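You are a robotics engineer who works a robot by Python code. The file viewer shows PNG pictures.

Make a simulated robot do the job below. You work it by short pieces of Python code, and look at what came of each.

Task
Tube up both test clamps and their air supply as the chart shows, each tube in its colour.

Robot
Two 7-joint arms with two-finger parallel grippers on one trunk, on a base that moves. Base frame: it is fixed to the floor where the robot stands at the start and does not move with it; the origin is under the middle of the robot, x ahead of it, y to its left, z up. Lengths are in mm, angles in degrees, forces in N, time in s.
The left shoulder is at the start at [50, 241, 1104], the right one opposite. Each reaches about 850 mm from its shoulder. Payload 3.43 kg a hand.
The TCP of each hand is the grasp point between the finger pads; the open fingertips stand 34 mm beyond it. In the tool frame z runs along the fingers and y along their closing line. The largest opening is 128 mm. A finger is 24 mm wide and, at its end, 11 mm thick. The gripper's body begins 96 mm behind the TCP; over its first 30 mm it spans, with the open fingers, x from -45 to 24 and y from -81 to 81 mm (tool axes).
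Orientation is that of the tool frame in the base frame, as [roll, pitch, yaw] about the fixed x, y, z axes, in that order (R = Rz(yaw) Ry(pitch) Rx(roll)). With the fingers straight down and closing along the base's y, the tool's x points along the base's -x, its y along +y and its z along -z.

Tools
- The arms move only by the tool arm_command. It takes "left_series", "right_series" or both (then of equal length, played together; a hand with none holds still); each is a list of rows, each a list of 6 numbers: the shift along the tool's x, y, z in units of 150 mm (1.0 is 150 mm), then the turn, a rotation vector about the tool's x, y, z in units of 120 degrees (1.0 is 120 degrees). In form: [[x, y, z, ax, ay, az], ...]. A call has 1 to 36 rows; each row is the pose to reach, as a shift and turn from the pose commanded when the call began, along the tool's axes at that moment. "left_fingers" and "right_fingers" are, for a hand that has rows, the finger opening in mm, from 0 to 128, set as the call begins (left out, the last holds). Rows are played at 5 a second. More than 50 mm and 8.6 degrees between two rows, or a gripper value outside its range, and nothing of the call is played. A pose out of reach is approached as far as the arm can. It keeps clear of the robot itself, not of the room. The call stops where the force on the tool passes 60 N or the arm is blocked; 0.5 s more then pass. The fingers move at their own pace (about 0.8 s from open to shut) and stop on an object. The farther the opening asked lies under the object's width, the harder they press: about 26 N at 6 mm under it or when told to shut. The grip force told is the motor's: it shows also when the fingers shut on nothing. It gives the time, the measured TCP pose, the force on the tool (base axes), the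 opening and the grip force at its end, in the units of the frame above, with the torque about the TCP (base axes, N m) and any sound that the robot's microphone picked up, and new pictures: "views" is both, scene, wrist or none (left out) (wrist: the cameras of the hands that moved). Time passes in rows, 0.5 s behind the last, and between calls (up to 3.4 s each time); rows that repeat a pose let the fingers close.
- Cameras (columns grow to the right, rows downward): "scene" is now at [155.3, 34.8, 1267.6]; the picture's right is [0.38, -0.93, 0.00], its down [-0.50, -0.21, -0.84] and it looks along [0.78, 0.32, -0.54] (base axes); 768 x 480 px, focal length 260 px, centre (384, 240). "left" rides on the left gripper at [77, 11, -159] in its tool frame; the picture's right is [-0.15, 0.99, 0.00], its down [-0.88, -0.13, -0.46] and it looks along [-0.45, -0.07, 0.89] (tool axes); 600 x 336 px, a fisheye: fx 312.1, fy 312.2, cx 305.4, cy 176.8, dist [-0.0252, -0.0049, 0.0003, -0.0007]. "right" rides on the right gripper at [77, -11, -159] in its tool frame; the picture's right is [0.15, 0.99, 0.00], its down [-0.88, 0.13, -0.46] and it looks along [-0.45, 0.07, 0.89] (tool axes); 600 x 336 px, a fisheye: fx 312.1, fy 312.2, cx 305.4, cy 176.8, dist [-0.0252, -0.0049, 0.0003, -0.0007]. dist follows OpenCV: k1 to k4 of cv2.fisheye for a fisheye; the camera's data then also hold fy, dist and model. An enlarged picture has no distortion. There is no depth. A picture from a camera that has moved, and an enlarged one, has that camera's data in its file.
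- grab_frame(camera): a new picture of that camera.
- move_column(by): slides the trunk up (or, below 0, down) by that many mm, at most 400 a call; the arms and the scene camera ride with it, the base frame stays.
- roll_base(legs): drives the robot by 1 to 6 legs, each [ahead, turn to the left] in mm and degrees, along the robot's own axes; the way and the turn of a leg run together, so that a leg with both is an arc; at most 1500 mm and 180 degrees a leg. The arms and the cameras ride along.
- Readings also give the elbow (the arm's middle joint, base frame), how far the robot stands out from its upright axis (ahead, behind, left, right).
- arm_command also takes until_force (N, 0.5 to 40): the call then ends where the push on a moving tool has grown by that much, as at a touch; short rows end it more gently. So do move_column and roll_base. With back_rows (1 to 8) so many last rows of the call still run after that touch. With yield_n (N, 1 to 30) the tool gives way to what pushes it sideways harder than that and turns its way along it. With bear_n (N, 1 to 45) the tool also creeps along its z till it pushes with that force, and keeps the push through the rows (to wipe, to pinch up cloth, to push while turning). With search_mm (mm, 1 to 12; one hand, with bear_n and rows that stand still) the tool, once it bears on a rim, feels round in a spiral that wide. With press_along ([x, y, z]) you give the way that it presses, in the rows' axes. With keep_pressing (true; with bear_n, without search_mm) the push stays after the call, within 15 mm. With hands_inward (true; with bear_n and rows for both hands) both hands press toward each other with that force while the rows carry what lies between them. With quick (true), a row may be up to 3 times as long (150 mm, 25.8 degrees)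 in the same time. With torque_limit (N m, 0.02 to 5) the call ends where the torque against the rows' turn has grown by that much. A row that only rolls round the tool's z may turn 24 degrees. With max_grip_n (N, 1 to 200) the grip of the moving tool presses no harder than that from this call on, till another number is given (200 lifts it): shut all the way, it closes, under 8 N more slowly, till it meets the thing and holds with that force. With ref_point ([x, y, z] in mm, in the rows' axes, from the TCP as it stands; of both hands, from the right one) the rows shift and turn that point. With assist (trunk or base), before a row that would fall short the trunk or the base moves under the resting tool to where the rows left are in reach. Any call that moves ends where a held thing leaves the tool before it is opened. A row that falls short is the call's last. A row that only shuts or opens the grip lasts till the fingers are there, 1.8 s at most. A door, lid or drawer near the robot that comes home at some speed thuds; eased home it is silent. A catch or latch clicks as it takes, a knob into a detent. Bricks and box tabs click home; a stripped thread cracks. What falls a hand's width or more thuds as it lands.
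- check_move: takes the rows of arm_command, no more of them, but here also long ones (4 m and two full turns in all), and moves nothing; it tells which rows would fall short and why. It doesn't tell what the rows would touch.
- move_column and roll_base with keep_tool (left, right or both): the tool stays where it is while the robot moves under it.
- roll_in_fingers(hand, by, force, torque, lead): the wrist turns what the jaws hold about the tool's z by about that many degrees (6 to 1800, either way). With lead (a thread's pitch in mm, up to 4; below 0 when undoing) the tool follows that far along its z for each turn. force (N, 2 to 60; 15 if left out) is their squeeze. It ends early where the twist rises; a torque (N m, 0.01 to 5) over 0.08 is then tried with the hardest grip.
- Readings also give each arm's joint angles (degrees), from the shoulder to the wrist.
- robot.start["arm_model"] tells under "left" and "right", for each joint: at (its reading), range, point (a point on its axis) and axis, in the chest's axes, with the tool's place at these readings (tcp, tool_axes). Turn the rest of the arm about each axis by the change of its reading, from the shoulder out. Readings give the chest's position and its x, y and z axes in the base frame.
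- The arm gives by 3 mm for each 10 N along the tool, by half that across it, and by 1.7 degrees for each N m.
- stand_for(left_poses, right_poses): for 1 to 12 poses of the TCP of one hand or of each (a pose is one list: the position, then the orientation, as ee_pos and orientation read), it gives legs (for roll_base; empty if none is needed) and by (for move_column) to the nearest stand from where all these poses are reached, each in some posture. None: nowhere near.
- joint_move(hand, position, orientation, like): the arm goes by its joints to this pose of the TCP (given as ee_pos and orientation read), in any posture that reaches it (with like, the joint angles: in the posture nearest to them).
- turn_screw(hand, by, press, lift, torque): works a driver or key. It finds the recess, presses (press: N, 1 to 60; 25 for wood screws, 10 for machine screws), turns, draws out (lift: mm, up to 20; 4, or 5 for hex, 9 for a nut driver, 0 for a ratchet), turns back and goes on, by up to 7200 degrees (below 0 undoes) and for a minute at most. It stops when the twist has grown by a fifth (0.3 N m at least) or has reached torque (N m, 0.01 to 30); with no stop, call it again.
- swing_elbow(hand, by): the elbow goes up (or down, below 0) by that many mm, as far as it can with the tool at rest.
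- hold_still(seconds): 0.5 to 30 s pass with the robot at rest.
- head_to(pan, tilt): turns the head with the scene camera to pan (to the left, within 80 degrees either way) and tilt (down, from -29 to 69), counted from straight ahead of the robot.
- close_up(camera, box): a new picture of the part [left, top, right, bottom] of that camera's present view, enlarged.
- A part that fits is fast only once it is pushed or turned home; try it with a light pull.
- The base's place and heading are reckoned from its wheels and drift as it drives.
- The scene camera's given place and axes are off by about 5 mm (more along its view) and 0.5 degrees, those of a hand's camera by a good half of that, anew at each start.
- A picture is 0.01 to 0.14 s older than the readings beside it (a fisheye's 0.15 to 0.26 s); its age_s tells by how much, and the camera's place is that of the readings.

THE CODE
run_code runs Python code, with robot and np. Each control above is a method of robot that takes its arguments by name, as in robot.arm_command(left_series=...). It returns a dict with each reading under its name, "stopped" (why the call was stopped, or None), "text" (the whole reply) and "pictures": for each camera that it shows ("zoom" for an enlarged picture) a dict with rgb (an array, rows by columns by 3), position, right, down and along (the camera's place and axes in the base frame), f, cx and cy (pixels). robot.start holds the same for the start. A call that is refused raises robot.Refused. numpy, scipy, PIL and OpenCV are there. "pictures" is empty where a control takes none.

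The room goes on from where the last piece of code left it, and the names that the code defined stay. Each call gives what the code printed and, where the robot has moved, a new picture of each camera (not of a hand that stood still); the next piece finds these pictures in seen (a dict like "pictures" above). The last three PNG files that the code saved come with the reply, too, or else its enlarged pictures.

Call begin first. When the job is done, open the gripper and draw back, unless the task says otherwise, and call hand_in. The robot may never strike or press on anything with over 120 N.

Request:
begin()

```text
The code runs in /workdir/runs/start0.
time: 0.0
left_ee_pos: [343.9, 275.0, 1131.5]
left_orientation: [180.0, 0.0, -179.9]
left_ft_force: [-0.4, 0.2, 0.5]
left_torque: [0.01, -0.02, 0.02]
left_gripper_width: 128.1
left_grasp_force: 0.0
left_joint angles: [-15.3, 130.5, 47.1, 106.8, -44.6, 99.2, -136.7]
left_elbow: [119.7, 469.7, 1306.4]
right_ee_pos: [303.1, -28.3, 1170.3]
right_orientation: [180.0, 0.0, 179.9]
right_ft_force: [0.4, 0.2, -0.5]
right_torque: [0.01, -0.02, -0.01]
right_gripper_width: 128.0
right_grasp_force: 0.1
right_joint angles: [121.0, 13.5, -66.3, 93.2, -54.5, 115.2, -85.6]
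right_elbow: [307.5, -295.1, 1266.9]
trunk travel left (down, up): [-275.0, 126.0]
robot x, y, heading: [1.1, 1.5, -0.2]
stands out: [391.0, 280.0, 541.0, 360.0]
chest position: [2.2, -0.3, 1103.3]
chest axes: [[1.0, 0.0, 0.0], [0.0, 1.0, 0.0], [0.0, 0.0, 1.0]]
head pan, tilt: [22.2, 32.9]
at 0 s; pictures: scene, right, left
```

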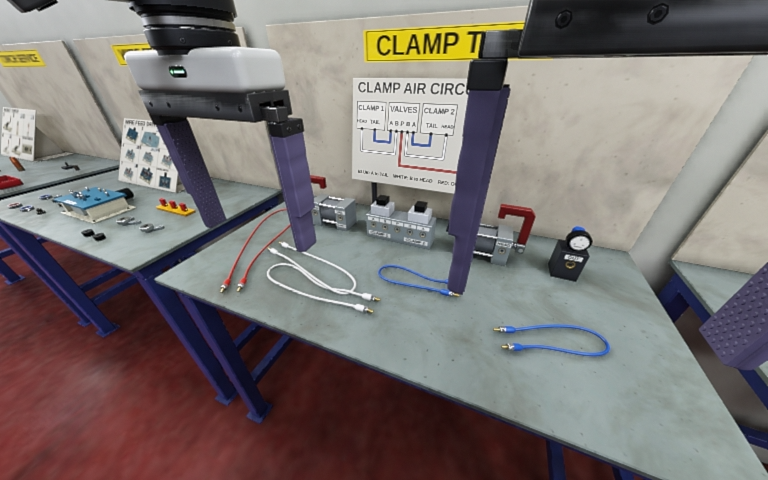

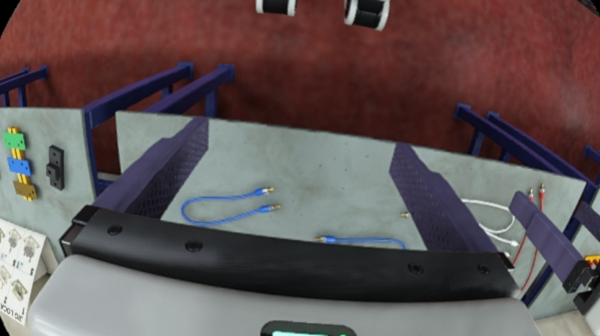

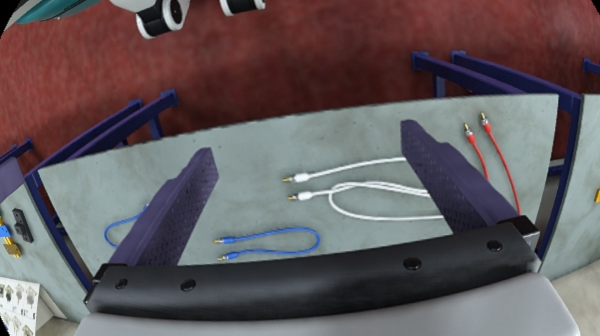

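```python
print(robot.start.keys())
for k,v in robot.start.items():
    if k not in('pictures','text'): print(k,v)
for k,v in robot.start['pictures'].items():
    print(k,{a:b for a,b in v.items() if a!='rgb'})
r=robot.close_up(camera='scene',box=[340,70,480,200])
r=robot.close_up(camera='scene',box=[290,170,450,270])
r=robot.close_up(camera='scene',box=[450,190,610,290])
```

```text
dict_keys(['stopped', 'text', 'time', 'left_ee_pos', 'left_orientation', 'left_ft_force', 'left_torque', 'left_gripper_width', 'left_grasp_force', 'left_joint angles', 'left_elbow', 'right_ee_pos', 'right_orientation', 'right_ft_force', 'right_torque', 'right_gripper_width', 'right_grasp_force', 'right_joint angles', 'right_elbow', 'trunk travel left (down, up)', 'robot x, y, heading', 'stands out', 'chest position', 'chest axes', 'head pan, tilt', 'pictures', 'arm_model'])
stopped None
time 0.0
left_ee_pos [343.9, 275.0, 1131.5]
left_orientation [180.0, 0.0, -179.9]
left_ft_force [-0.4, 0.2, 0.5]
left_torque [0.01, -0.02, 0.02]
left_gripper_width 128.1
left_grasp_force 0.0
left_joint angles [-15.3, 130.5, 47.1, 106.8, -44.6, 99.2, -136.7]
left_elbow [119.7, 469.7, 1306.4]
right_ee_pos [303.1, -28.3, 1170.3]
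right_orientation [180.0, 0.0, 179.9]
right_ft_force [0.4, 0.2, -0.5]
right_torque [0.01, -0.02, -0.01]
right_gripper_width 128.0
right_grasp_force 0.1
right_joint angles [121.0, 13.5, -66.3, 93.2, -54.5, 115.2, -85.6]
right_elbow [307.5, -295.1, 1266.9]
trunk travel left (down, up) [-275.0, 126.0]
robot x, y, heading [1.1, 1.5, -0.2]
stands out [391.0, 280.0, 541.0, 360.0]
chest position [2.2, -0.3, 1103.3]
chest axes [[1.0, 0.0, 0.0], [0.0, 1.0, 0.0], [0.0, 0.0, 1.0]]
head pan, tilt [22.2, 32.9]
arm_model {'left': {'at': [-15.34, 130.55, 47.14, 106.75, -44.57, 99.24, -136.73], 'range': [[-66.0, 170.0], [-23.0, 147.0], [-147.0, 147.0], [2.0, 144.0], [-164.0, 164.0], [-115.0, 115.0], [-172.0, 172.0]], 'point': [[50.0, 176.7, 0.0], [50.0, 241.1, 0.0], [66.0, 311.8, 58.3], [119.4, 467.2, 201.5], [196.4, 414.1, 231.1], [343.2, 276.4, 264.0], [343.2, 276.3, 209.0]], 'axis': [[0.0, -1.0, 0.0], [0.9644, 0.0, -0.2646], [-0.172, -0.7598, -0.6269], [0.5702, 0.4422, -0.6923], [-0.7196, 0.6754, -0.1613], [0.6843, 0.7292, 0.0003], [-0.0008, 0.0003, 1.0]], 'slides': [False, False, False, False, False, False, False], 'tcp': [343.4, 276.3, 28.0], 'tool_axes': [[-1.0, -0.0016, -0.0008], [-0.0016, 1.0, -0.0003], [0.0008, -0.0003, -1.0]]}, 'right': {'at': [121.0, 13.5, -66.34, 93.24, -54.47, 115.16, -85.55], 'range': [[-66.0, 170.0], [-23.0, 147.0], [-147.0, 147.0], [2.0, 144.0], [-164.0, 164.0], [-115.0, 115.0], [-172.0, 172.0]], 'point': [[50.0, -176.8, 0.0], [50.0, -241.2, 0.0], [127.5, -262.9, 46.6], [307.9, -295.7, 164.3], [317.8, -212.7, 215.7], [303.4, -28.7, 302.4], [303.4, -28.7, 247.4]], 'axis': [[0.0, -1.0, 0.0], [0.5151, 0.0, -0.8571], [0.8334, -0.2335, 0.5008], [-0.5521, -0.3902, 0.7368], [-0.0704, 0.9024, 0.4251], [-0.997, -0.078, 0.0004], [-0.0003, -0.0002, -1.0]], 'slides':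 [False, False, False, False, False, False, False], 'tcp': [303.3, -28.7, 66.4], 'tool_axes': [[-1.0, -0.0004, 0.0003], [-0.0004, 1.0, -0.0002], [-0.0003, -0.0002, -1.0]]}}
scene {'position': array([ 155.3,   34.8, 1267.6]), 'right': array([ 0.3773, -0.9261,  0.    ]), 'down': array([-0.5034, -0.2051, -0.8394]), 'along': array([ 0.7773,  0.3167, -0.5436]), 'f': 260.1, 'cx': 384.0, 'cy': 240.0, 'age_s': 0.05}
right {'position': array([ 226.6,  -39.7, 1329.3]), 'right': array([-0.1477,  0.9891, -0.0013]), 'down': array([0.8806, 0.1321, 0.455 ]), 'along': array([ 0.4503,  0.0661, -0.8905]), 'f': 312.1, 'cx': 305.4, 'cy': 176.8, 'fy': 312.2, 'dist': array([-0.0252, -0.0049,  0.0003, -0.0007]), 'model': 'fisheye', 'age_s': 0.181}
left {'position': array([ 266.9,  287.8, 1290.4]), 'right': array([ 1.448e-01,  9.895e-01, -8.000e-04]), 'down': array([ 0.88  , -0.1284,  0.4573]), 'along': array([ 0.4524, -0.0669, -0.8893]), 'f': 312.1, 'cx': 305.4, 'cy': 176.8, 'fy': 312.2, 'dist': array([-0.0252, -0.0049,  0.0003, -0.0007]), 'model': 'fisheye', 'age_s': 0.23}
at 0 s; pictures: 002_zoom.png, 003_zoom.png, 004_zoom.png
```

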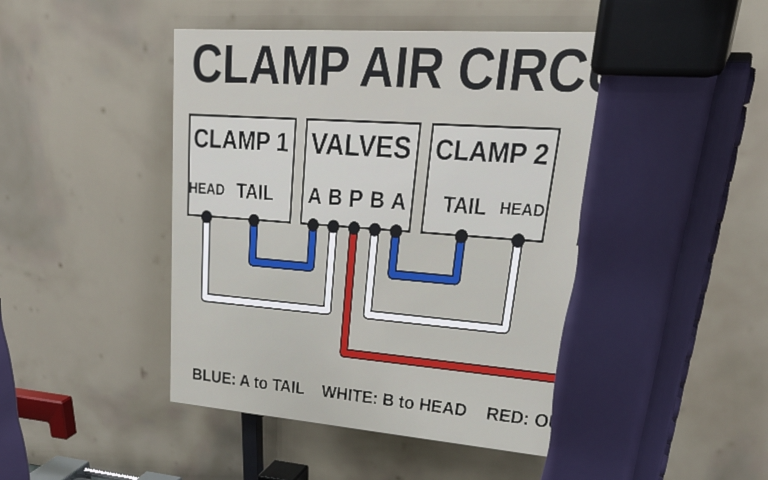

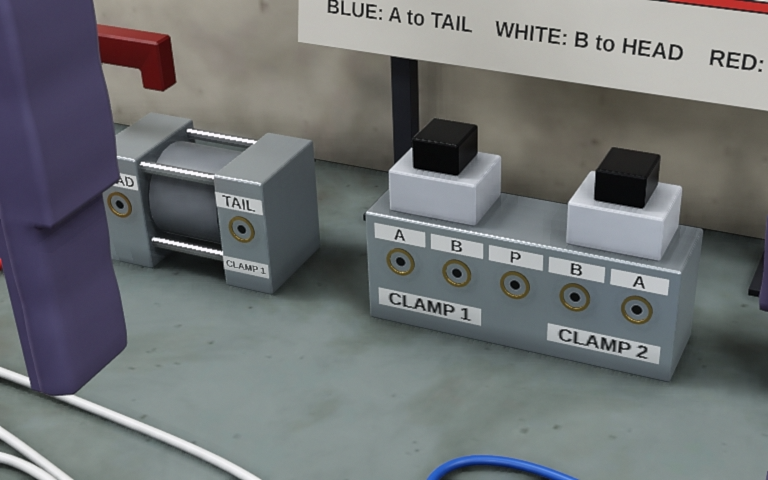

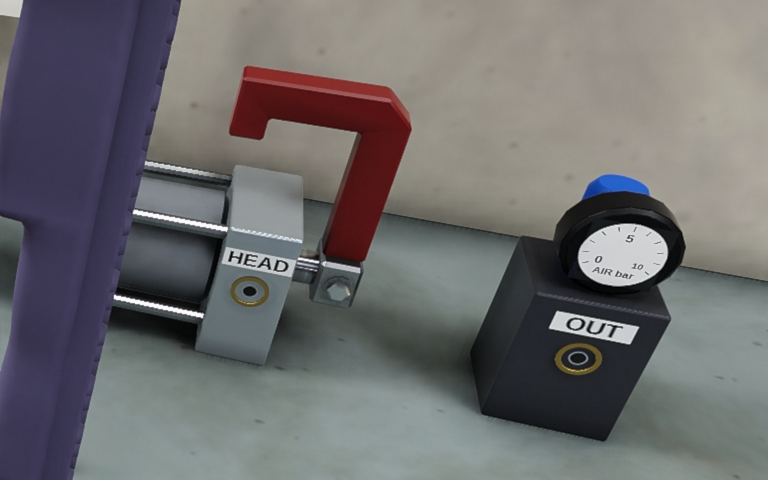

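```python
import cv2, time
from scipy.spatial.transform import Rotation as Rot
from PIL import Image
np.set_printoptions(precision=1,suppress=True)
def ray(p,u,v):
    if p.get('model')=='fisheye':
        K=np.array([[p['f'],0,p['cx']],[0,p['fy'],p['cy']],[0,0,1.]])
        xy=cv2.fisheye.undistortPoints(np.array([[[u,v]]],float),K,np.array(p['dist'],float))[0,0]
    else:
        xy=np.array([(u-p['cx'])/p['f'],(v-p['cy'])/p.get('fy',p['f'])])
    d=xy[0]*np.array(p['right'])+xy[1]*np.array(p['down'])+np.array(p['along'])
    return np.array(p['position'],float),d/np.linalg.norm(d)
def proj(p,X):
    d=np.array(X,float)-p['position']
    c=np.array([d@p['right'],d@p['down'],d@p['along']])
    if p.get('model')=='fisheye':
        r=np.hypot(c[0],c[1]); th=np.arctan2(r,c[2]); k=p['dist']
        td=th*(1+k[0]*th**2+k[1]*th**4+k[2]*th**6+k[3]*th**8)
        s=td/max(r,1e-9)
        return np.array([p['cx']+p['f']*c[0]*s,p['cy']+p['fy']*c[1]*s])
    return np.array([p['cx']+p['f']*c[0]/c[2],p['cy']+p.get('fy',p['f'])*c[1]/c[2]])
def tri(obs):
    A=np.zeros((3,3));b=np.zeros(3);rs=[]
    for p,u,v in obs:
        o,d=ray(p,u,v);M=np.eye(3)-np.outer(d,d);A+=M;b+=M@o;rs.append((o,M))
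    X=np.linalg.solve(A,b)
    return X,[round(float(np.linalg.norm(M@(X-o))),1) for o,M in rs]
def onz(p,u,v,z):
    o,d=ray(p,u,v);return o+d*(z-o[2])/d[2]
def onx(p,u,v,x):
    o,d=ray(p,u,v);return o+d*(x-o[0])/d[0]
S=robot.start['pictures']
print(tri([(S['scene'],494,329),(S['right'],274,189)]))
print(tri([(S['scene'],500,348),(S['right'],280,207)]))
print(tri([(S['scene'],500,348),(S['right'],274,189)]))
print(tri([(S['scene'],494,329),(S['right'],280,207)]))
print(tri([(S['scene'],373,312),(S['left'],283,180)]))
print(tri([(S['scene'],381,299),(S['left'],288,198)]))
print(tri([(S['scene'],155,279),(S['left'],559,95)]))
print(tri([(S['scene'],222,292),(S['left'],482,113)]))
```

```text
(array([470. , -39.7, 916.8]), [15.0, 15.0])
(array([546.7, -50. , 812.6]), [15.2, 15.2])
(array([510.9, -54.5, 835.2]), [1.8, 1.8])
(array([538.4, -39.5, 849.8]), [1.7, 1.7])
(array([514.1, 210.7, 814. ]), [4.2, 4.2])
(array([555.8, 211. , 811.6]), [7.3, 7.3])
(array([402.3, 781.6, 815.2]), [3.5, 3.5])
(array([431.2, 575.7, 817.5]), [3.8, 3.8])
at 0 s; pictures: none, as the robot has not moved
```

```python
last={'r':robot.start}
def upd(r):
    last['r']=r; return r
def Rm(o): return Rot.from_euler('xyz',o,degrees=True).as_matrix()
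def eul(R): return Rot.from_matrix(R).as_euler('xyz',degrees=True)
def pose(h):
    r=last['r']; return np.array(r[h+'_ee_pos'],float),Rm(r[h+'_orientation'])
def rows_to(h,pts,step=40,astep=7.5,start=None):
    p0,R0=pose(h) if start is None else start
    rows=[];pa,Ra=p0,R0
    for p,R in pts:
        p=pa if p is None else np.array(p,float); R=Ra if R is None else R
        rv=Rot.from_matrix(Ra.T@R).as_rotvec()
        n=max(1,int(np.ceil(max(np.linalg.norm(p-pa)/step,np.degrees(np.linalg.norm(rv))/astep))))
        for i in range(1,n+1):
            t=i/n; pi=pa+(p-pa)*t; Ri=Ra@Rot.from_rotvec(rv*t).as_matrix()
            rows.append(list(R0.T@(pi-p0)/150)+list(np.degrees(Rot.from_matrix(R0.T@Ri).as_rotvec())/120))
        pa,Ra=p,R
    return [[float(x) for x in r] for r in rows]
def brief(r,hs=('left','right')):
    print('t',r.get('time'),'stopped:',r.get('stopped'), '| sound:',[ (k,v) for k,v in r.items() if 'sound' in k or 'heard' in k])
    for h in hs:
        print(' ',h,r[h+'_ee_pos'],r[h+'_orientation'],'F',r[h+'_ft_force'],'T',r[h+'_torque'],'w',r[h+'_gripper_width'],'g',r[h+'_grasp_force'],'q',r[h+'_joint angles'],'el',r[h+'_elbow'])
def go(h,pts,f=None,step=40,astep=7.5,hold=0,show=True,**kw):
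    rows=rows_to(h,pts,step,astep); rows+= [rows[-1]]*hold
    a={h+'_series':rows}
    if f is not None:a[h+'_fingers']=f
    r=upd(robot.arm_command(**a,**kw))
    if show: brief(r,(h,))
    return r
def chk(h,pts,step=40,astep=7.5):
    r=robot.check_move(**{h+'_series':rows_to(h,pts,step,astep)}); print(r['text']); return r
RD=Rm([180,0,180])
chk('right',[([280,-330,1130],RD)])
chk('left',[([250,450,1130],RD)])
r=go('right',[([280,-330,1130],RD)])
r=go('left',[([250,450,1130],RD)])
r=upd(robot.head_to(pan=10,tilt=33)); print(r['text'])
```

```text
every row is in reach
every row is in reach
t 2.1 stopped: None | sound: []
  right [280.4, -328.2, 1129.0] [179.6, 0.0, -180.0] F [0.8, 0.7, -0.3] T [0.02, -0.01, 0.02] w 128.0 g 0.1 q [162.4, 68.4, -118.0, 115.1, -48.9, 115.2, -130.2] el [97.4, -523.4, 1225.9]
t 3.7 stopped: None | sound: []
  left [247.5, 450.9, 1129.0] [-179.8, 0.0, -179.9] F [-1.0, -0.5, 0.2] T [-0.01, -0.05, -0.01] w 128.1 g 0.1 q [35.1, 115.7, -0.4, 108.5, -54.9, 115.2, -161.6] el [-9.3, 520.3, 1227.7]
time: 4.8
left_ee_pos: [247.0, 451.2, 1128.8]
left_orientation: [-180.0, 0.0, -180.0]
left_ft_force: [0.3, 0.2, 0.2]
left_torque: [-0.02, 0.01, 0.01]
left_gripper_width: 128.1
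left_grasp_force: 0.1
left_joint angles: [35.0, 115.8, -0.3, 108.6, -55.0, 115.2, -161.6]
left_elbow: [-11.7, 518.9, 1224.0]
right_ee_pos: [280.9, -328.6, 1129.6]
right_orientation: [-179.9, 0.0, -180.0]
right_ft_force: [0.1, -1.1, -0.5]
right_torque: [-0.03, 0.01, 0.0]
right_gripper_width: 128.0
right_grasp_force: 0.0
right_joint angles: [162.2, 68.2, -118.0, 115.5, -49.1, 115.1, -129.9]
right_elbow: [98.8, -520.0, 1227.8]
trunk travel left (down, up): [-275.0, 126.0]
robot x, y, heading: [1.1, 1.5, -0.2]
stands out: [329.0, 280.0, 589.0, 591.0]
chest position: [0.2, 0.5, 1104.4]
chest axes: [[1.0, 0.0, 0.0], [0.0, 1.0, 0.0], [0.0, 0.0, 1.0]]
head pan, tilt: [10.0, 32.9]
at 5 s; pictures: scene, right, left
```

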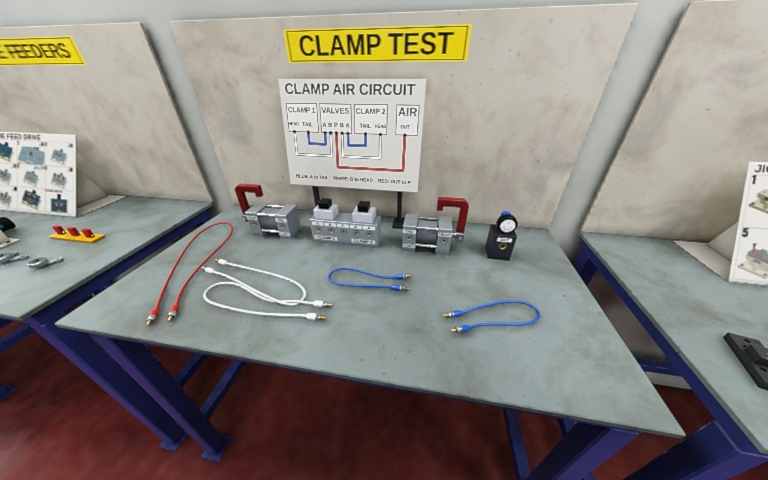

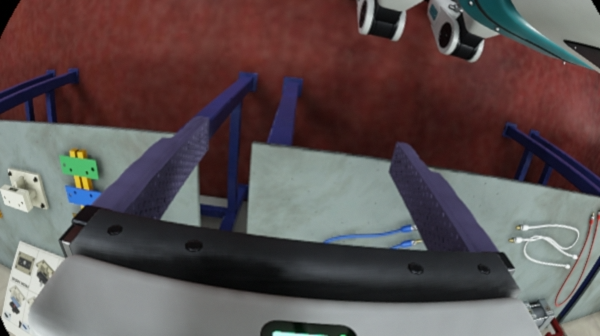

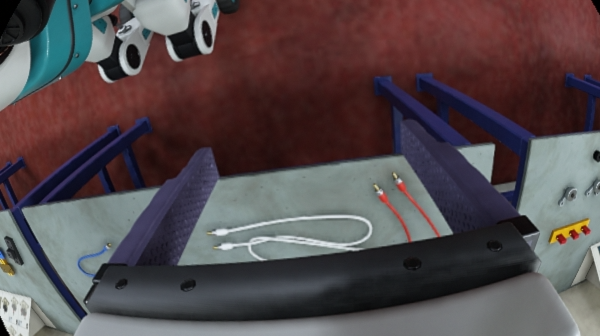

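```python
S1=dict(seen)
z1=robot.close_up(camera='scene',box=[260,70,460,195])['pictures']['zoom']
z2=robot.close_up(camera='scene',box=[430,280,558,360])['pictures']['zoom']
z3=robot.close_up(camera='scene',box=[135,210,345,340])['pictures']['zoom']
```

```text
at 5 s; pictures: 011_zoom.png, 012_zoom.png, 013_zoom.png
```

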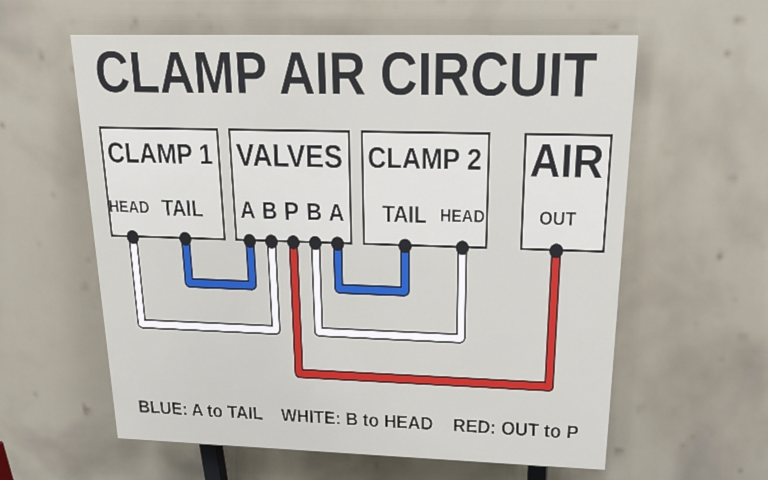

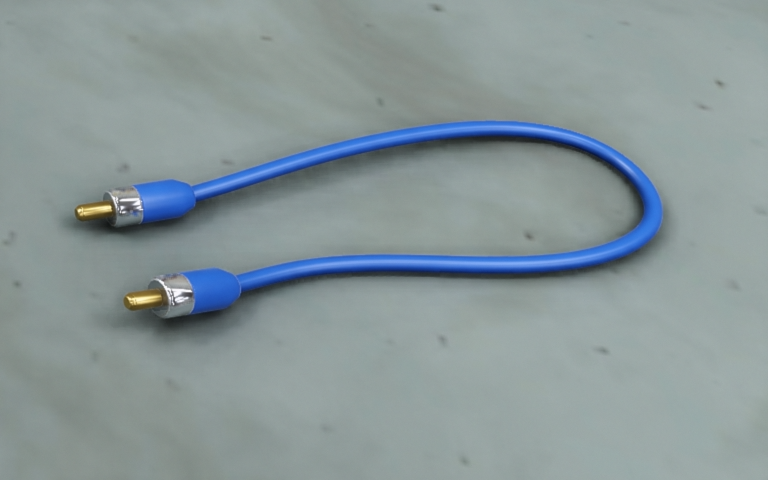

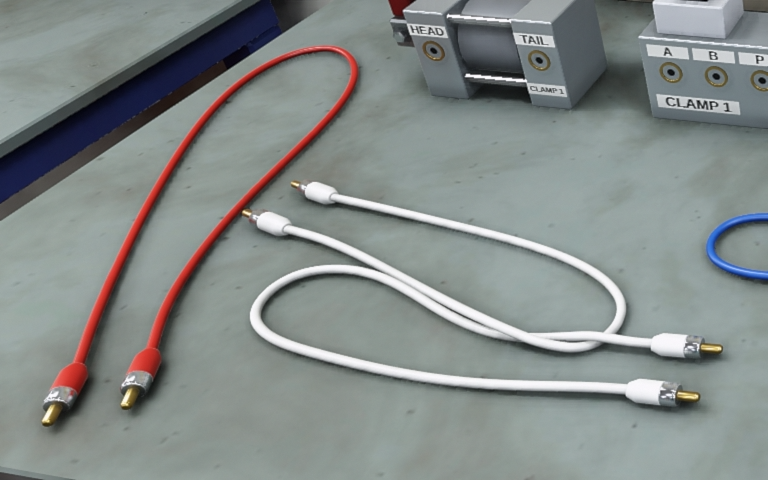

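```python
z4=robot.close_up(camera='scene',box=[225,175,353,255])['pictures']['zoom']
z5=robot.close_up(camera='scene',box=[300,185,428,265])['pictures']['zoom']
z6=robot.close_up(camera='scene',box=[395,190,523,270])['pictures']['zoom']
print({a:b for a,b in z6.items() if a!='rgb'})
```

```text
{'position': array([ 160.7,   16.1, 1268.4]), 'right': array([ 0.2, -1. ,  0. ]), 'down': array([-0.5, -0.1, -0.8]), 'along': array([ 0.8,  0.1, -0.5]), 'f': 1560.9, 'cx': -66.0, 'cy': 300.0, 'age_s': 0.045}
at 5 s; pictures: 014_zoom.png, 015_zoom.png, 016_zoom.png
```

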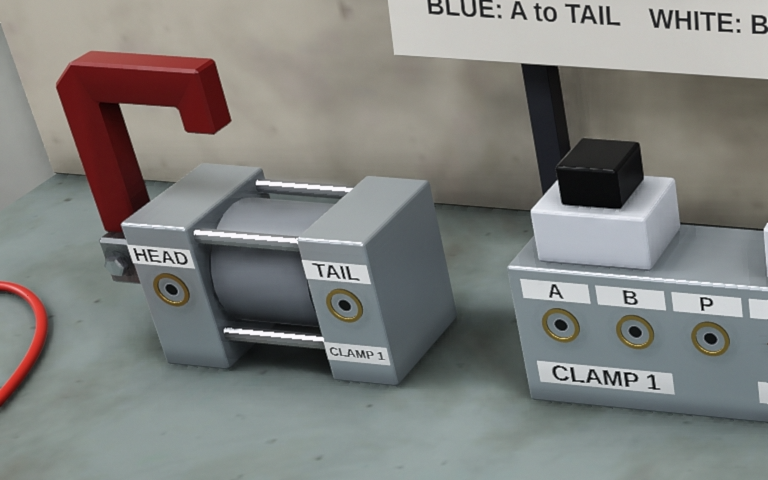

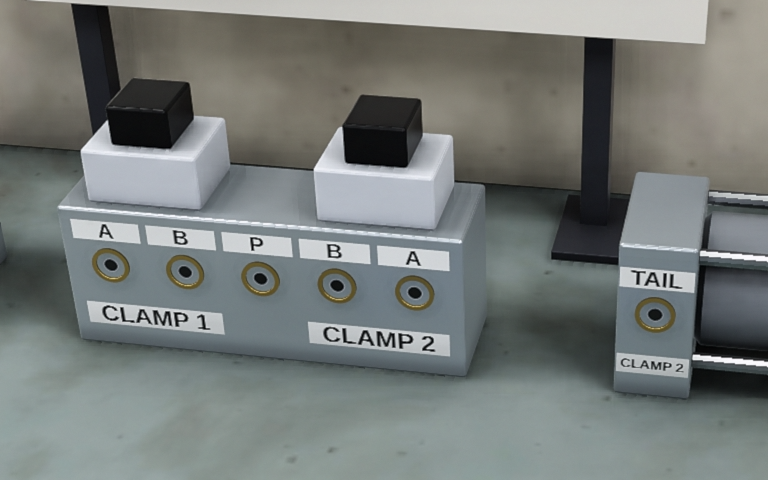

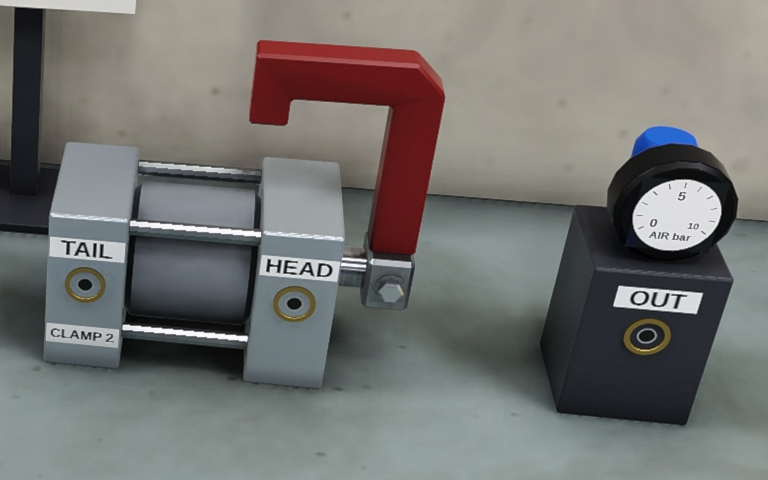

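```python
S2=S1
print(tri([(S1['scene'],56,324),(S['left'],559,95),(S1['left'],495,144)]))
print(tri([(S1['scene'],685,435),(S['right'],116,112),(S1['right'],252,143)]))
print(tri([(z3,45,423),(S['left'],482,113),(S1['left'],394,173)]))
print(tri([(z3,699,397),(S['left'],283,180),(S1['left'],208,233)]))
ZT=815
for n,p,u,v in [('c1 bl',z4,168,364),('c1 br',z4,397,384),('v bl',z5,81,339),('v br',z5,467,375),('c2 bl',z6,45,361),('c2 br',z6,321,387),('air bl',z6,559,412),('air br',z6,687,423),('tabFL',S1['scene'],56,324),('tabFR',S1['scene'],685,435)]:
    print(n,onz(p,u,v,ZT))
for n,p,u,v in [('b2a tip',z2,76,212),('b2a rear',z2,194,194),('b2a collar',z2,108,208),('b2b tip',z2,124,301),('b2b rear',z2,240,284),
   ('r a tip',z3,45,423),('r a rear',z3,80,362),('r b tip',z3,125,407),('r b rear',z3,153,347),
   ('w1a tip',z3,292,183),('w1a rear',z3,336,198),('w1b tip',z3,243,212),('w1b rear',z3,289,229),
   ('w2a tip',z3,722,349),('w2a rear',z3,651,343),('w2b tip',z3,699,397),('w2b rear',z3,626,389),
   ('b1a tip',S1['scene'],412,276),('b1b tip',S1['scene'],409,289)]:
    print(n,onz(p,u,v,ZT+8))
```

```text
(array([406.3, 802. , 796.3]), [5.4, 2.1, 3.7])
(array([ 404.5, -399.7,  804. ]), [5.0, 4.6, 4.4])
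(array([432.6, 583.6, 807.9]), [4.8, 1.6, 3.3])
(array([518. , 211.8, 804.6]), [6.9, 3.2, 4.1])
c1 bl [800.8 567.4 815. ]
c1 br [803.8 434.1 815. ]
v bl [802.5 357.3 815. ]
v br [805.2 149.5 815. ]
c2 bl [804.2  73.3 815. ]
c2 br [805.8 -63.  815. ]
air bl [ 805.  -175.2  815. ]
air br [ 806.6 -233.9  815. ]
tabFL [402.1 771.7 815. ]
tabFR [ 403.1 -395.3  815. ]
b2a tip [563.2 -42.3 823. ]
b2a rear [579.3 -85.1 823. ]
b2a collar [567.1 -53.8 823. ]
b2b tip [526.7 -58.  823. ]
b2b rear [540.9 -97.7 823. ]
r a tip [429.1 566.8 823. ]
r a rear [471.8 588.  823. ]
r b tip [446.9 531.5 823. ]
r b rear [490.2 554.2 823. ]
w1a tip [655.3 588.9 823. ]
w1a rear [644.5 542.9 823. ]
w1b tip [617.5 599.5 823. ]
w1b rear [606.1 552.  823. ]
w2a tip [550.5 204.3 823. ]
w2a rear [547.5 249.8 823. ]
w2b tip [512.2 204.9 823. ]
w2b rear [510.3 249.8 823. ]
b1a tip [681.4  34.5 823. ]
b1b tip [632.   37.6 823. ]
at 5 s; pictures: none, as the robot has not moved
```

```python
r=upd(robot.head_to(pan=10,tilt=69))
S3=r['pictures']['scene']
for n,p,u,v in [('wheelR',S1['right'],462,58),('wheelR2',S1['right'],385,40),('wheelL',S1['left'],122,80),('wheelL2',S1['left'],192,58)]:
    print(n,onz(p,u,v,60))
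print(tri([(S1['right'],462,56),(S1['left'],120,78)]),tri([(S1['right'],385,38),(S1['left'],120,78)]),tri([(S1['right'],462,56),(S1['left'],192,57)]))
for n,p,u,v in [('legL',S1['scene'],214,455),('legL2',S1['scene'],170,443)]:
    print(n,onz(p,u,v,0))
def Rtool(yaw,a,flip=True):
    # plug axis horizontal along yaw; fingers lean by a toward the plug's tip
    c,s=np.cos(np.radians(a)),np.sin(np.radians(a))
    z=np.array([s,0,-c]); y=np.array([0,-1.,0]) if flip else np.array([0,1.,0]); x=np.cross(y,z)
    return Rot.from_euler('z',yaw,degrees=True).as_matrix()@np.column_stack([x,y,z])
for a in (30,45):
    L=[[790,y,870]+list(eul(Rtool(0,a))) for y in (580,460,340,260)]
    Rr=[[790,y,870]+list(eul(Rtool(0,a))) for y in (-210,-50,60,220)]
    print(robot.stand_for(left_poses=L,right_poses=Rr)['text'])
```

```text
wheelR [171.7 322.9  60. ]
wheelR2 [185.9 -28.5  60. ]
wheelL [ 196.7 -365.2   60. ]
wheelL2 [193.2  -3.2  60. ]
(array([180.5,  14.7, 629.2]), [2.2, 2.2]) (array([ 183.3, -122.7,  427.7]), [2.8, 2.8]) (array([179.6, 131.3, 412.8]), [4.3, 4.3])
legL [437.6 745.6   0. ]
legL2 [441.4 950.1   0. ]
legs: [[0.0, 45.0], [318.2, 0.0], [0.0, -45.0]]
by: 0.0
legs: [[0.0, 33.7], [270.4, 0.0], [0.0, -33.7]]
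by: 0.0
at 6 s; pictures: scene
```

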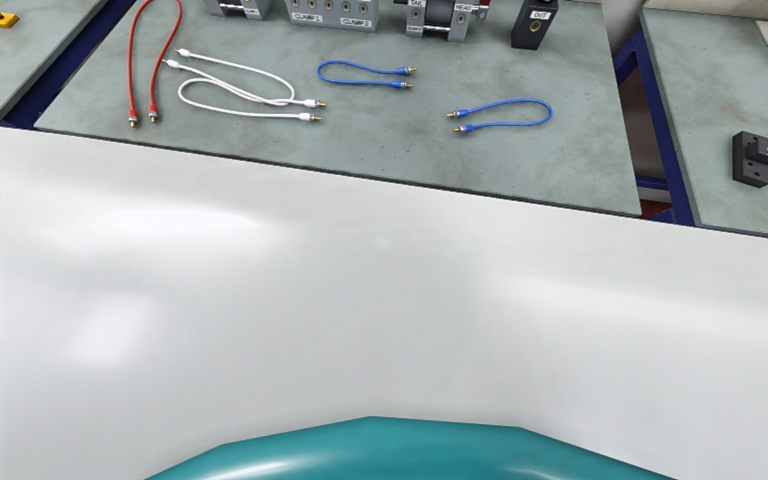

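```python
from scipy.optimize import least_squares
AM=robot.start['arm_model']
def fk(h,q,full=False):
    m=AM[h];R=np.eye(3);t=np.zeros(3);P=[]
    for i in range(7):
        ax=np.array(m['axis'][i]);ax=ax/np.linalg.norm(ax);pt=np.array(m['point'][i])
        P.append(R@pt+t)
        Ri=Rot.from_rotvec(ax*np.radians(q[i]-m['at'][i])).as_matrix()
        t=t+R@(pt-Ri@pt);R=R@Ri
    p=R@np.array(m['tcp'])+t;Rt=R@np.array(m['tool_axes']).T
    return (p,Rt,P) if full else (p,Rt)
def chest():
    r=last['r'];return np.array(r['chest position'],float),np.array(r['chest axes'],float).T
for h in ('left','right'):
    c,C=chest();p,R=fk(h,last['r'][h+'_joint angles']);print(c+C@p,eul(C@R),last['r'][h+'_ee_pos'])
def ik(h,p,R,q0=None,ch=None,n=8,seed=0):
    c,C=chest() if ch is None else (np.array(ch,float),np.eye(3))
    pl=C.T@(np.array(p,float)-c);Rl=C.T@R
    rg=np.array(AM[h]['range']);mid=rg.mean(1);half=(rg[:,1]-rg[:,0])/2
    rs=np.random.RandomState(seed);out=[]
    def f(q):
        a,B=fk(h,q)
        return np.r_[(a-pl),np.degrees(Rot.from_matrix(Rl.T@B).as_rotvec())*3,((q-mid)/half)**3*1.0]
    starts=([np.clip(q0,rg[:,0]+.1,rg[:,1]-.1)] if q0 is not None else [])+[mid+half*rs.uniform(-.7,.7,7) for _ in range(n)]
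    for s in starts:
        o=least_squares(f,s,bounds=(rg[:,0],rg[:,1]),max_nfev=60)
        e=np.linalg.norm(o.fun[:6]);mg=np.min(np.minimum(o.x-rg[:,0],rg[:,1]-o.x))
        out.append((o.cost,e,mg,o.x,c+C@fk(h,o.x,True)[2][3]))
    out.sort(key=lambda x:x[0]);return out
t0=time.time()
for flip in (True,False):
  for a in (30,45):
    for h,y in [('left',580),('left',260),('right',220),('right',-210)]:
        o=ik(h,[790,y,870],Rtool(0,a,flip),ch=[100,180,1104],n=4)[0];print(flip,a,h,y,round(o[1],1),round(o[2]),o[3],o[4])
print(time.time()-t0)
```

```text
[ 247.5  452.5 1128.6] [ 180.     0.  -179.9] [247.0, 451.2, 1128.8]
[ 281.4 -327.5 1129.5] [-179.9   -0.1 -180. ] [280.9, -328.6, 1129.6]
True 30 left 580 0.0 55 [  84.1   46.7  -84.8   60.8 -102.    59.7   16.2] [ 376.2  633.  1082.3]
True 30 left 260 0.0 35 [  90.4   12.4  -97.    60.5 -110.4   65.1   54.5] [ 457.1  468.3 1103.5]
True 30 right 220 0.0 12 [  88.7  -11.1  -95.7   35.1 -109.5   65.8   52. ] [ 450.2   18.1 1095. ]
True 30 right -210 0.0 55 [  84.3   46.3  -85.3   62.  -102.7   59.9   18.1] [ 377.8 -271.3 1082.7]
True 45 left 580 0.0 46 [  76.4   55.7  -81.3   76.6 -117.5   44.4   29.9] [ 336.2  666.3 1061.9]
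True 45 left 260 0.0 32 [  89.8   18.1 -102.3   76.4 -131.6   59.1   75.3] [ 450.8  498.6 1098.7]
True 45 right 220 0.0 20 [  89.2   -3.2 -103.3   57.3 -128.    60.7   76.4] [ 458.3  -24.7 1094.8]
True 45 right -210 0.0 45 [  76.7   55.2  -81.9   77.6 -118.9   45.    32.1] [ 338.8 -304.3 1062.2]
False 30 left 580 0.0 46 [ 70.8  43.6 -58.2  60.8  62.6 -69.3  12.5] [ 376.8  622.4 1036.3]
False 30 left 260 0.0 33 [ 74.9  10.2 -66.7  60.5  45.4 -78.4  45.6] [ 449.8  457.9 1031.3]
False 30 right 220 0.0 9 [ 76.1 -14.1 -56.8  35.1  31.7 -76.   43.3] [ 440.5   30.7 1043.5]
False 30 right -210 0.0 44 [ 68.8  42.1 -54.1  61.9  59.3 -71.2  13.1] [ 378.8 -257.  1027.7]
False 45 left 580 0.0 60 [ 57.4  50.6 -49.9  76.6  52.3 -55.3  21. ] [ 332.9  650.8 1002.4]
False 45 left 260 0.0 33 [ 57.8  10.3 -50.5  76.4  16.8 -77.3  45.5] [417.2 461.4 950.7]
False 45 right 220 0.0 17 [ 66.4  -6.4 -60.8  57.3  16.2 -74.1  55.2] [434.5  -9.5 990.6]
False 45 right -210 0.0 59 [ 57.4  49.9 -50.   77.6  51.  -56.   22.5] [ 335.1 -288.2 1000.8]
8.612156867980957
at 6 s; pictures: none, as the robot has not moved
```

```python
def jm(h,p,R,like=None,show=True):
    kw={} if like is None else {'like':[float(x) for x in like]}
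    r=upd(robot.joint_move(hand=h,position=[float(x) for x in p],orientation=[float(x) for x in eul(R)],**kw))
    if show: brief(r,(h,))
    return r
r=upd(robot.head_to(pan=10,tilt=35))
for h,y in (('right',-300),('left',300)):
    o=ik(h,[470,y,1020],Rtool(0,10),q0=[80,50,-85,90,-100,60,20],n=0)[0];print(o)
    jm(h,[470,y,1020],Rtool(0,10),like=o[3])
```

```text
(np.float64(0.22429141508442074), np.float64(0.002797629092974034), np.float64(21.007460912705554), array([119. ,  58.4, -99.9, 103. , -78.9,  94. ,  44.2]), array([ 208.7, -494.3, 1188.4]))
t 11.8 stopped: None | sound: []
  right [469.8, -300.6, 1018.8] [-179.8, -9.9, 0.0] F [-0.7, -0.1, -0.8] T [-0.01, 0.01, -0.01] w 128.0 g 0.1 q [116.3, 58.5, -96.5, 103.0, -80.0, 95.4, 44.5] el [214.3, -496.1, 1179.8]
(np.float64(0.2235561877869783), np.float64(0.0027872343485413615), np.float64(21.080030526483412), array([119. ,  58.3, -99.9, 103.1, -78.9,  93.9,  44.3]), array([ 209.1,  495. , 1188.9]))
t 16.4 stopped: None | sound: []
  left [470.1, 300.8, 1019.8] [179.7, -10.0, -0.2] F [0.5, 1.3, 0.1] T [-0.02, 0.0, -0.02] w 128.1 g 0.1 q [115.9, 58.6, -95.7, 102.8, -80.0, 95.7, 44.2] el [212.8, 495.4, 1179.5]
at 16 s; pictures: scene, right, left
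```

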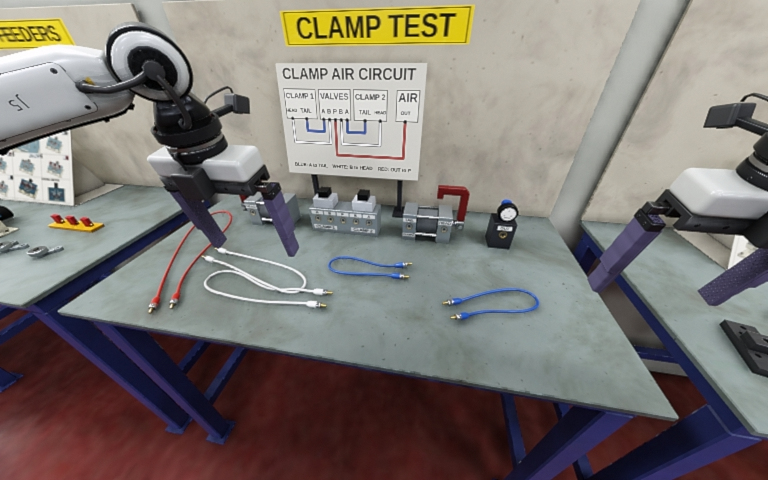

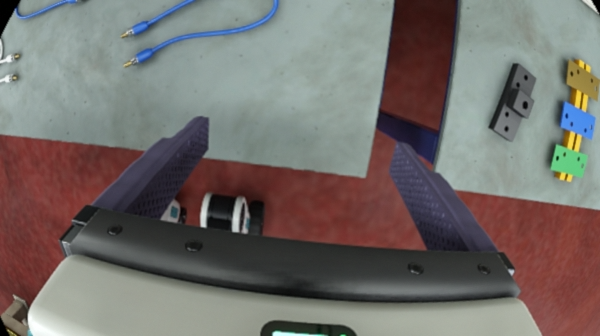

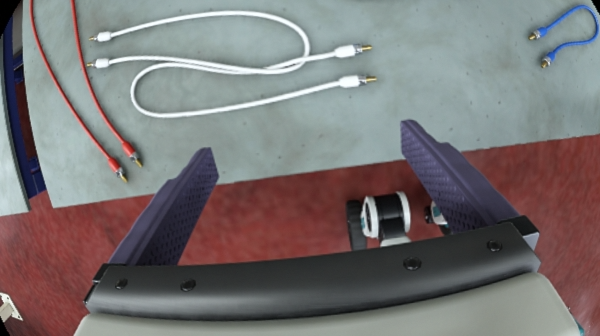

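```python
S4=dict(seen)
R=Rtool(40,-12)
chk('right',[([450,-330,980],Rtool(-35,-15))])
r=go('right',[([450,-330,980],Rtool(-35,-15))])
```

```text
every row is in reach
t 18.0 stopped: None | sound: []
  right [448.4, -330.8, 981.6] [179.7, 14.9, -35.5] F [-0.5, 0.6, -0.2] T [-0.02, 0.01, 0.01] w 128.0 g 0.0 q [110.1, 56.2, -99.8, 84.8, -65.9, 104.5, 66.4] el [226.7, -488.0, 1165.0]
at 18 s; pictures: scene, right
```

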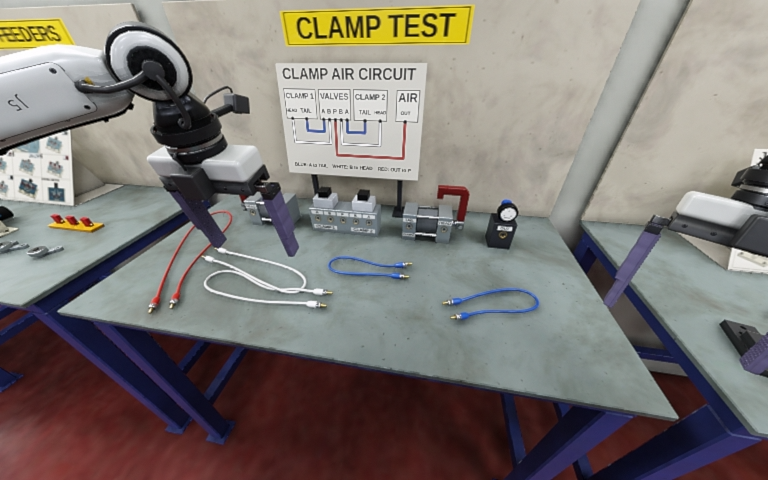

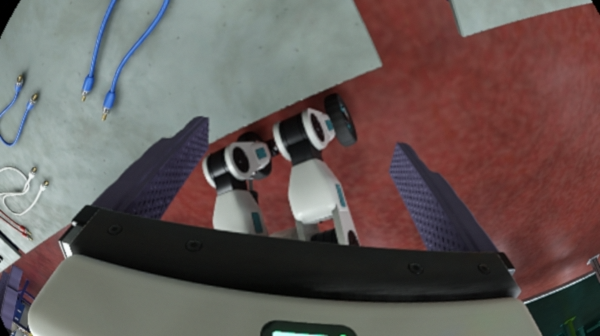

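```python
r=go('right',[([450,-300,1030],Rtool(0,10))])
r=upd(robot.roll_base(legs=[[0,56.3],[216,0],[0,-56.3]]));print(r['text'])
r=upd(robot.head_to(pan=0,tilt=38))
```

```text
t 19.6 stopped: None | sound: []
  right [451.8, -300.7, 1028.6] [-179.8, -10.4, 0.5] F [0.1, -0.3, -0.7] T [-0.01, 0.02, 0.0] w 128.0 g 0.1 q [116.7, 60.8, -94.0, 106.8, -79.3, 97.3, 45.9] el [201.8, -502.8, 1182.0]
time: 26.3
left_ee_pos: [589.9, 476.1, 1020.2]
left_orientation: [179.8, -9.9, -0.4]
left_ft_force: [0.0, 0.8, 0.1]
left_torque: [0.0, 0.0, -0.02]
left_gripper_width: 128.1
left_grasp_force: 0.1
left_joint angles: [115.5, 58.6, -95.6, 102.9, -80.2, 95.5, 44.2]
left_elbow: [331.7, 674.3, 1180.6]
right_ee_pos: [570.5, -125.3, 1029.4]
right_orientation: [-180.0, -10.4, 0.3]
right_ft_force: [0.3, 0.5, -0.2]
right_torque: [-0.01, 0.0, -0.01]
right_gripper_width: 128.0
right_grasp_force: 0.0
right_joint angles: [116.5, 60.7, -93.9, 106.5, -79.2, 97.4, 45.9]
right_elbow: [316.9, -323.3, 1179.8]
trunk travel left (down, up): [-277.0, 124.0]
robot x, y, heading: [119.1, 177.7, -0.4]
stands out: [539.0, 280.0, 560.0, 565.0]
chest position: [119.3, 176.8, 1105.5]
chest axes: [[1.0, -0.0031, -0.0001], [0.0031, 1.0, -0.0003], [0.0001, 0.0003, 1.0]]
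head pan, tilt: [10.0, 35.1]
at 27 s; pictures: scene, right, left
```

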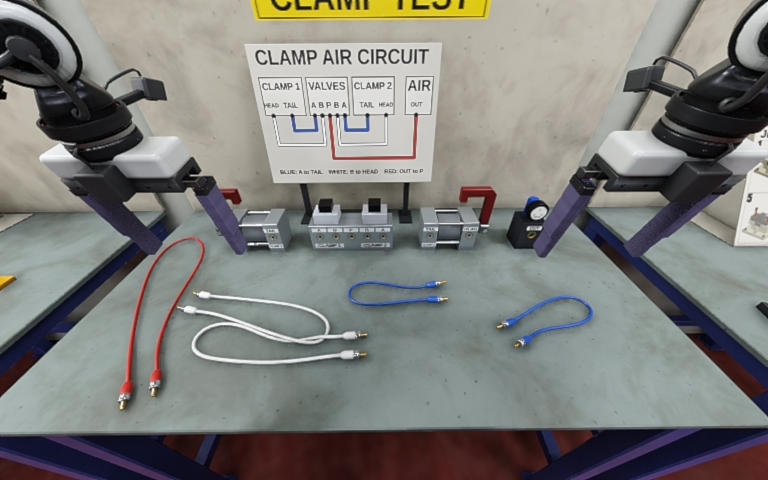

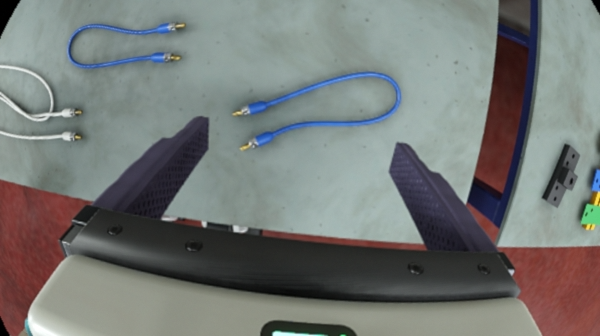

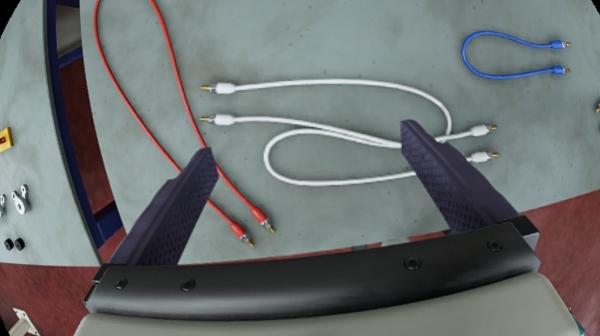

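```python
S5=dict(seen)
chk('right',[([690,150,960],Rtool(0,50))])
r=go('right',[([690,150,960],Rtool(0,50))],hold=2)
```

```text
every row is in reach
t 29.6 stopped: None | sound: []
  right [686.9, 149.2, 962.4] [-179.9, -49.7, -0.4] F [-0.6, -0.5, 0.2] T [-0.02, 0.02, -0.03] w 128.0 g 0.0 q [103.6, 17.8, -103.1, 105.5, -130.5, 78.7, 96.2] el [462.0, -143.1, 1170.0]
at 30 s; pictures: scene, right
```

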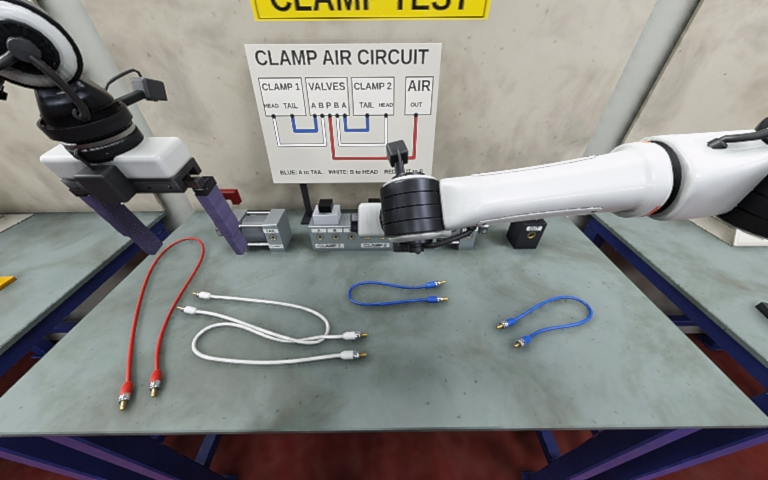

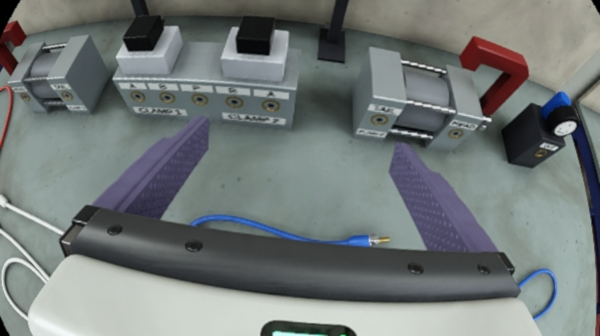

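```python
V1=dict(seen)
names=['H1','T1','A1','B1','P','B2','A2','T2','H2','OUT']
pr={'H1':(26,99),'T1':(67,102),'A1':(138,98),'B1':(168,98),'P':(199,100),'B2':(234,102),'A2':(271,106),'T2':(381,120),'H2':(455,133),'OUT':(540,153)}
ps={'T1':(273,238),'A1':(320,236),'B1':(336,236),'P':(352,236),'B2':(368,236),'A2':(384,236),'T2':(429,237),'H2':(468,237),'OUT':(532,237)}
PORT={}
for n in ps:
    X,e=tri([(V1['right'],*pr[n]),(S5['scene'],*ps[n])]);PORT[n]=X;print(n,X,e)
PORT['H1']=onx(V1['right'],26,99,PORT['T1'][0]);print(PORT['H1'])
z=robot.close_up(camera='right',box=[200,80,300,136])['pictures']['zoom'];print(z['rgb'].shape,{a:b for a,b in z.items() if a!='rgb'})
```

```text
T1 [786.  446.8 865.2] [4.9, 4.9]
A1 [788.6 331.4 872.2] [2.4, 2.4]
B1 [789.1 293.  873.1] [0.9, 0.9]
P [785.5 254.6 877.3] [1.2, 1.2]
B2 [786.4 217.1 877.2] [2.9, 2.9]
A2 [787.4 179.5 876.2] [4.3, 4.3]
T2 [808.6  62.8 853.8] [3.5, 3.5]
H2 [821.4 -43.  841.8] [4.5, 4.5]
OUT [ 830.8 -220.   833.3] [4.5, 4.5]
[786.  534.3 865.2]
(600, 600, 3) {'position': array([ 615.7,  161.1, 1123.9]), 'right': array([ 0.1, -1. ,  0.1]), 'down': array([-0.9, -0.1, -0.4]), 'along': array([ 0.4, -0.1, -0.9]), 'f': 1721.8, 'cx': 629.8, 'cy': 702.1, 'age_s': 0.164}
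at 30 s; pictures: 035_zoom.png
```

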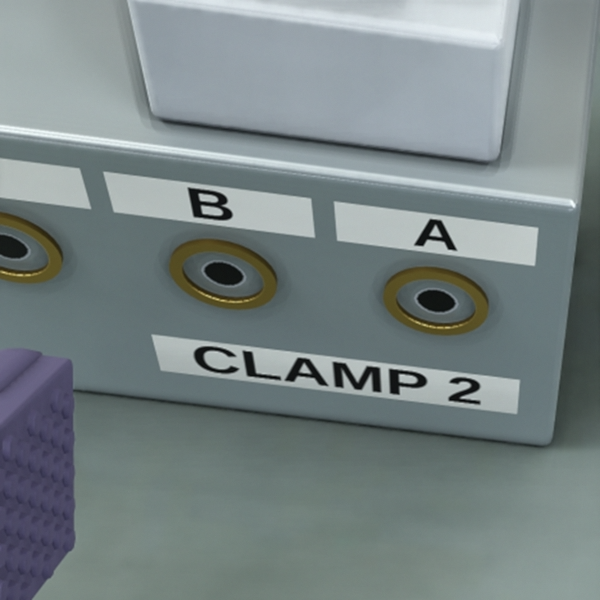

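```python
for n in names:
    PORT[n]=onx(V1['right'],*pr[n],823);print(n,PORT[n])
def zoom(cam,u,v,half=50):
    W,H=(768,480) if cam=='scene' else (600,336)
    hx,hy=(half*1.6,half) if cam=='scene' else (half,half)
    u=min(max(u,hx),W-hx);v=min(max(v,hy),H-hy)
    return robot.close_up(camera=cam,box=[int(round(x)) for x in (u-hx,v-hy,u+hx,v+hy)])['pictures']['zoom']
def holes(z):
    im=z['rgb'];hsv=cv2.cvtColor(im,cv2.COLOR_RGB2HSV)
    gold=((hsv[...,0]>14)&(hsv[...,0]<35)&(hsv[...,1]>90)&(hsv[...,2]>40)).astype(np.uint8)
    gold=cv2.morphologyEx(gold,cv2.MORPH_CLOSE,np.ones((5,5),np.uint8))
    n,lab,st,ce=cv2.connectedComponentsWithStats(gold);out=[]
    g=cv2.GaussianBlur(cv2.cvtColor(im,cv2.COLOR_RGB2GRAY).astype(np.float32),(0,0),0.8)
    for i in range(1,n):
        x,y,w,h,a=st[i]
        if a<150 or x==0 or y==0 or x+w>=im.shape[1] or y+h>=im.shape[0]:continue
        pts=np.argwhere(lab==i)[:,::-1].astype(np.int32);hull=cv2.convexHull(pts)
        if len(hull)<6:continue
        (cx,cy),(A,B),an=cv2.fitEllipse(hull)
        if a>0.7*np.pi*A*B/4: continue
        m=np.zeros(g.shape,np.uint8);cv2.ellipse(m,((cx,cy),(A*.62,B*.62),an),1,-1)
        if m.sum()<20:continue
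        lo=np.percentile(g[m>0],4);hi=np.percentile(g[m>0],75)
        d=((g<(lo+hi)/2)&(m>0)).astype(np.uint8)
        k,l2,s2,c2=cv2.connectedComponentsWithStats(d)
        if k<2:continue
        j=1+np.argmax(s2[1:,4])
        if np.hypot(*(c2[j]-[cx,cy]))>0.15*max(A,B):continue
        out.append((c2[j][0]+.5,c2[j][1]+.5,max(A,B),s2[j,2],cx+.5,cy+.5))
    return out
print(holes(z))
OBS=[];CAL={'left':np.zeros(6),'right':np.zeros(6),'scene':np.zeros(6)}
def cal(p,cam,c=None):
    c=CAL[cam] if c is None else c
    C=np.column_stack([p['right'],p['down'],p['along']]);C2=C@Rot.from_rotvec(np.radians(c[3:])).as_matrix()
    q={k:v for k,v in p.items()};q['position']=p['position']+C@c[:3];q['right'],q['down'],q['along']=C2.T
    return q
vid=[0]
def look(cam,ns,tol=12):
    p=robot.grab_frame(camera=cam)['pictures'][cam];vid[0]+=1;got=[]
    H,W=p['rgb'].shape[:2]
    for n in ns:
        u,v=proj(cal(p,cam),PORT[n])
        if not(25<u<W-25 and 12<v<(235 if cam!='scene' else H)):continue
        if n in got: continue
        z=zoom(cam,u,v,50 if cam!='scene' else 40);zc=cal(z,cam)
        for hh in holes(z):
            o,d=ray(zc,hh[0],hh[1]);best=min(ns,key=lambda m:np.linalg.norm(np.cross(PORT[m]-o,d)))
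            e=np.linalg.norm(np.cross(PORT[best]-o,d))
            if e<tol and best not in got:
                got.append(best);OBS.append((cam,vid[0],best,{a:b for a,b in z.items() if a!='rgb'},hh[0],hh[1]));print(best,round(e,1),end='; ')
    print();return p
t0=time.time();look('right',names);print(time.time()-t0)
```

```text
H1 [823.  615.3 809.1]
T1 [823.  508.8 801.5]
A1 [823.  364.1 819. ]
B1 [823.  318.2 823.1]
P [823.  276.2 824. ]
B2 [823.  232.1 826.7]
A2 [823.  188.2 827. ]
T2 [823.   58.7 831.7]
H2 [823.  -42.2 835.3]
OUT [ 823.  -206.4  838.5]
[(np.float64(223.82401315789474), np.float64(273.79111842105266), 110.5395736694336, np.int32(38), 223.27459716796875, 274.21905517578125), (np.float64(436.2925801011804), np.float64(300.9991568296796), 106.2661361694336, np.int32(37), 435.9554443359375, 301.0577392578125)]
H1 4.2; T1 9.9; A1 2.2; B1 1.0; P 1.2; B2 0.9; A2 0.3; T2 1.6; H2 1.5; OUT 2.4; 
14.271698951721191
at 30 s; pictures: 041_zoom.png, 042_zoom.png, 043_zoom.png
```

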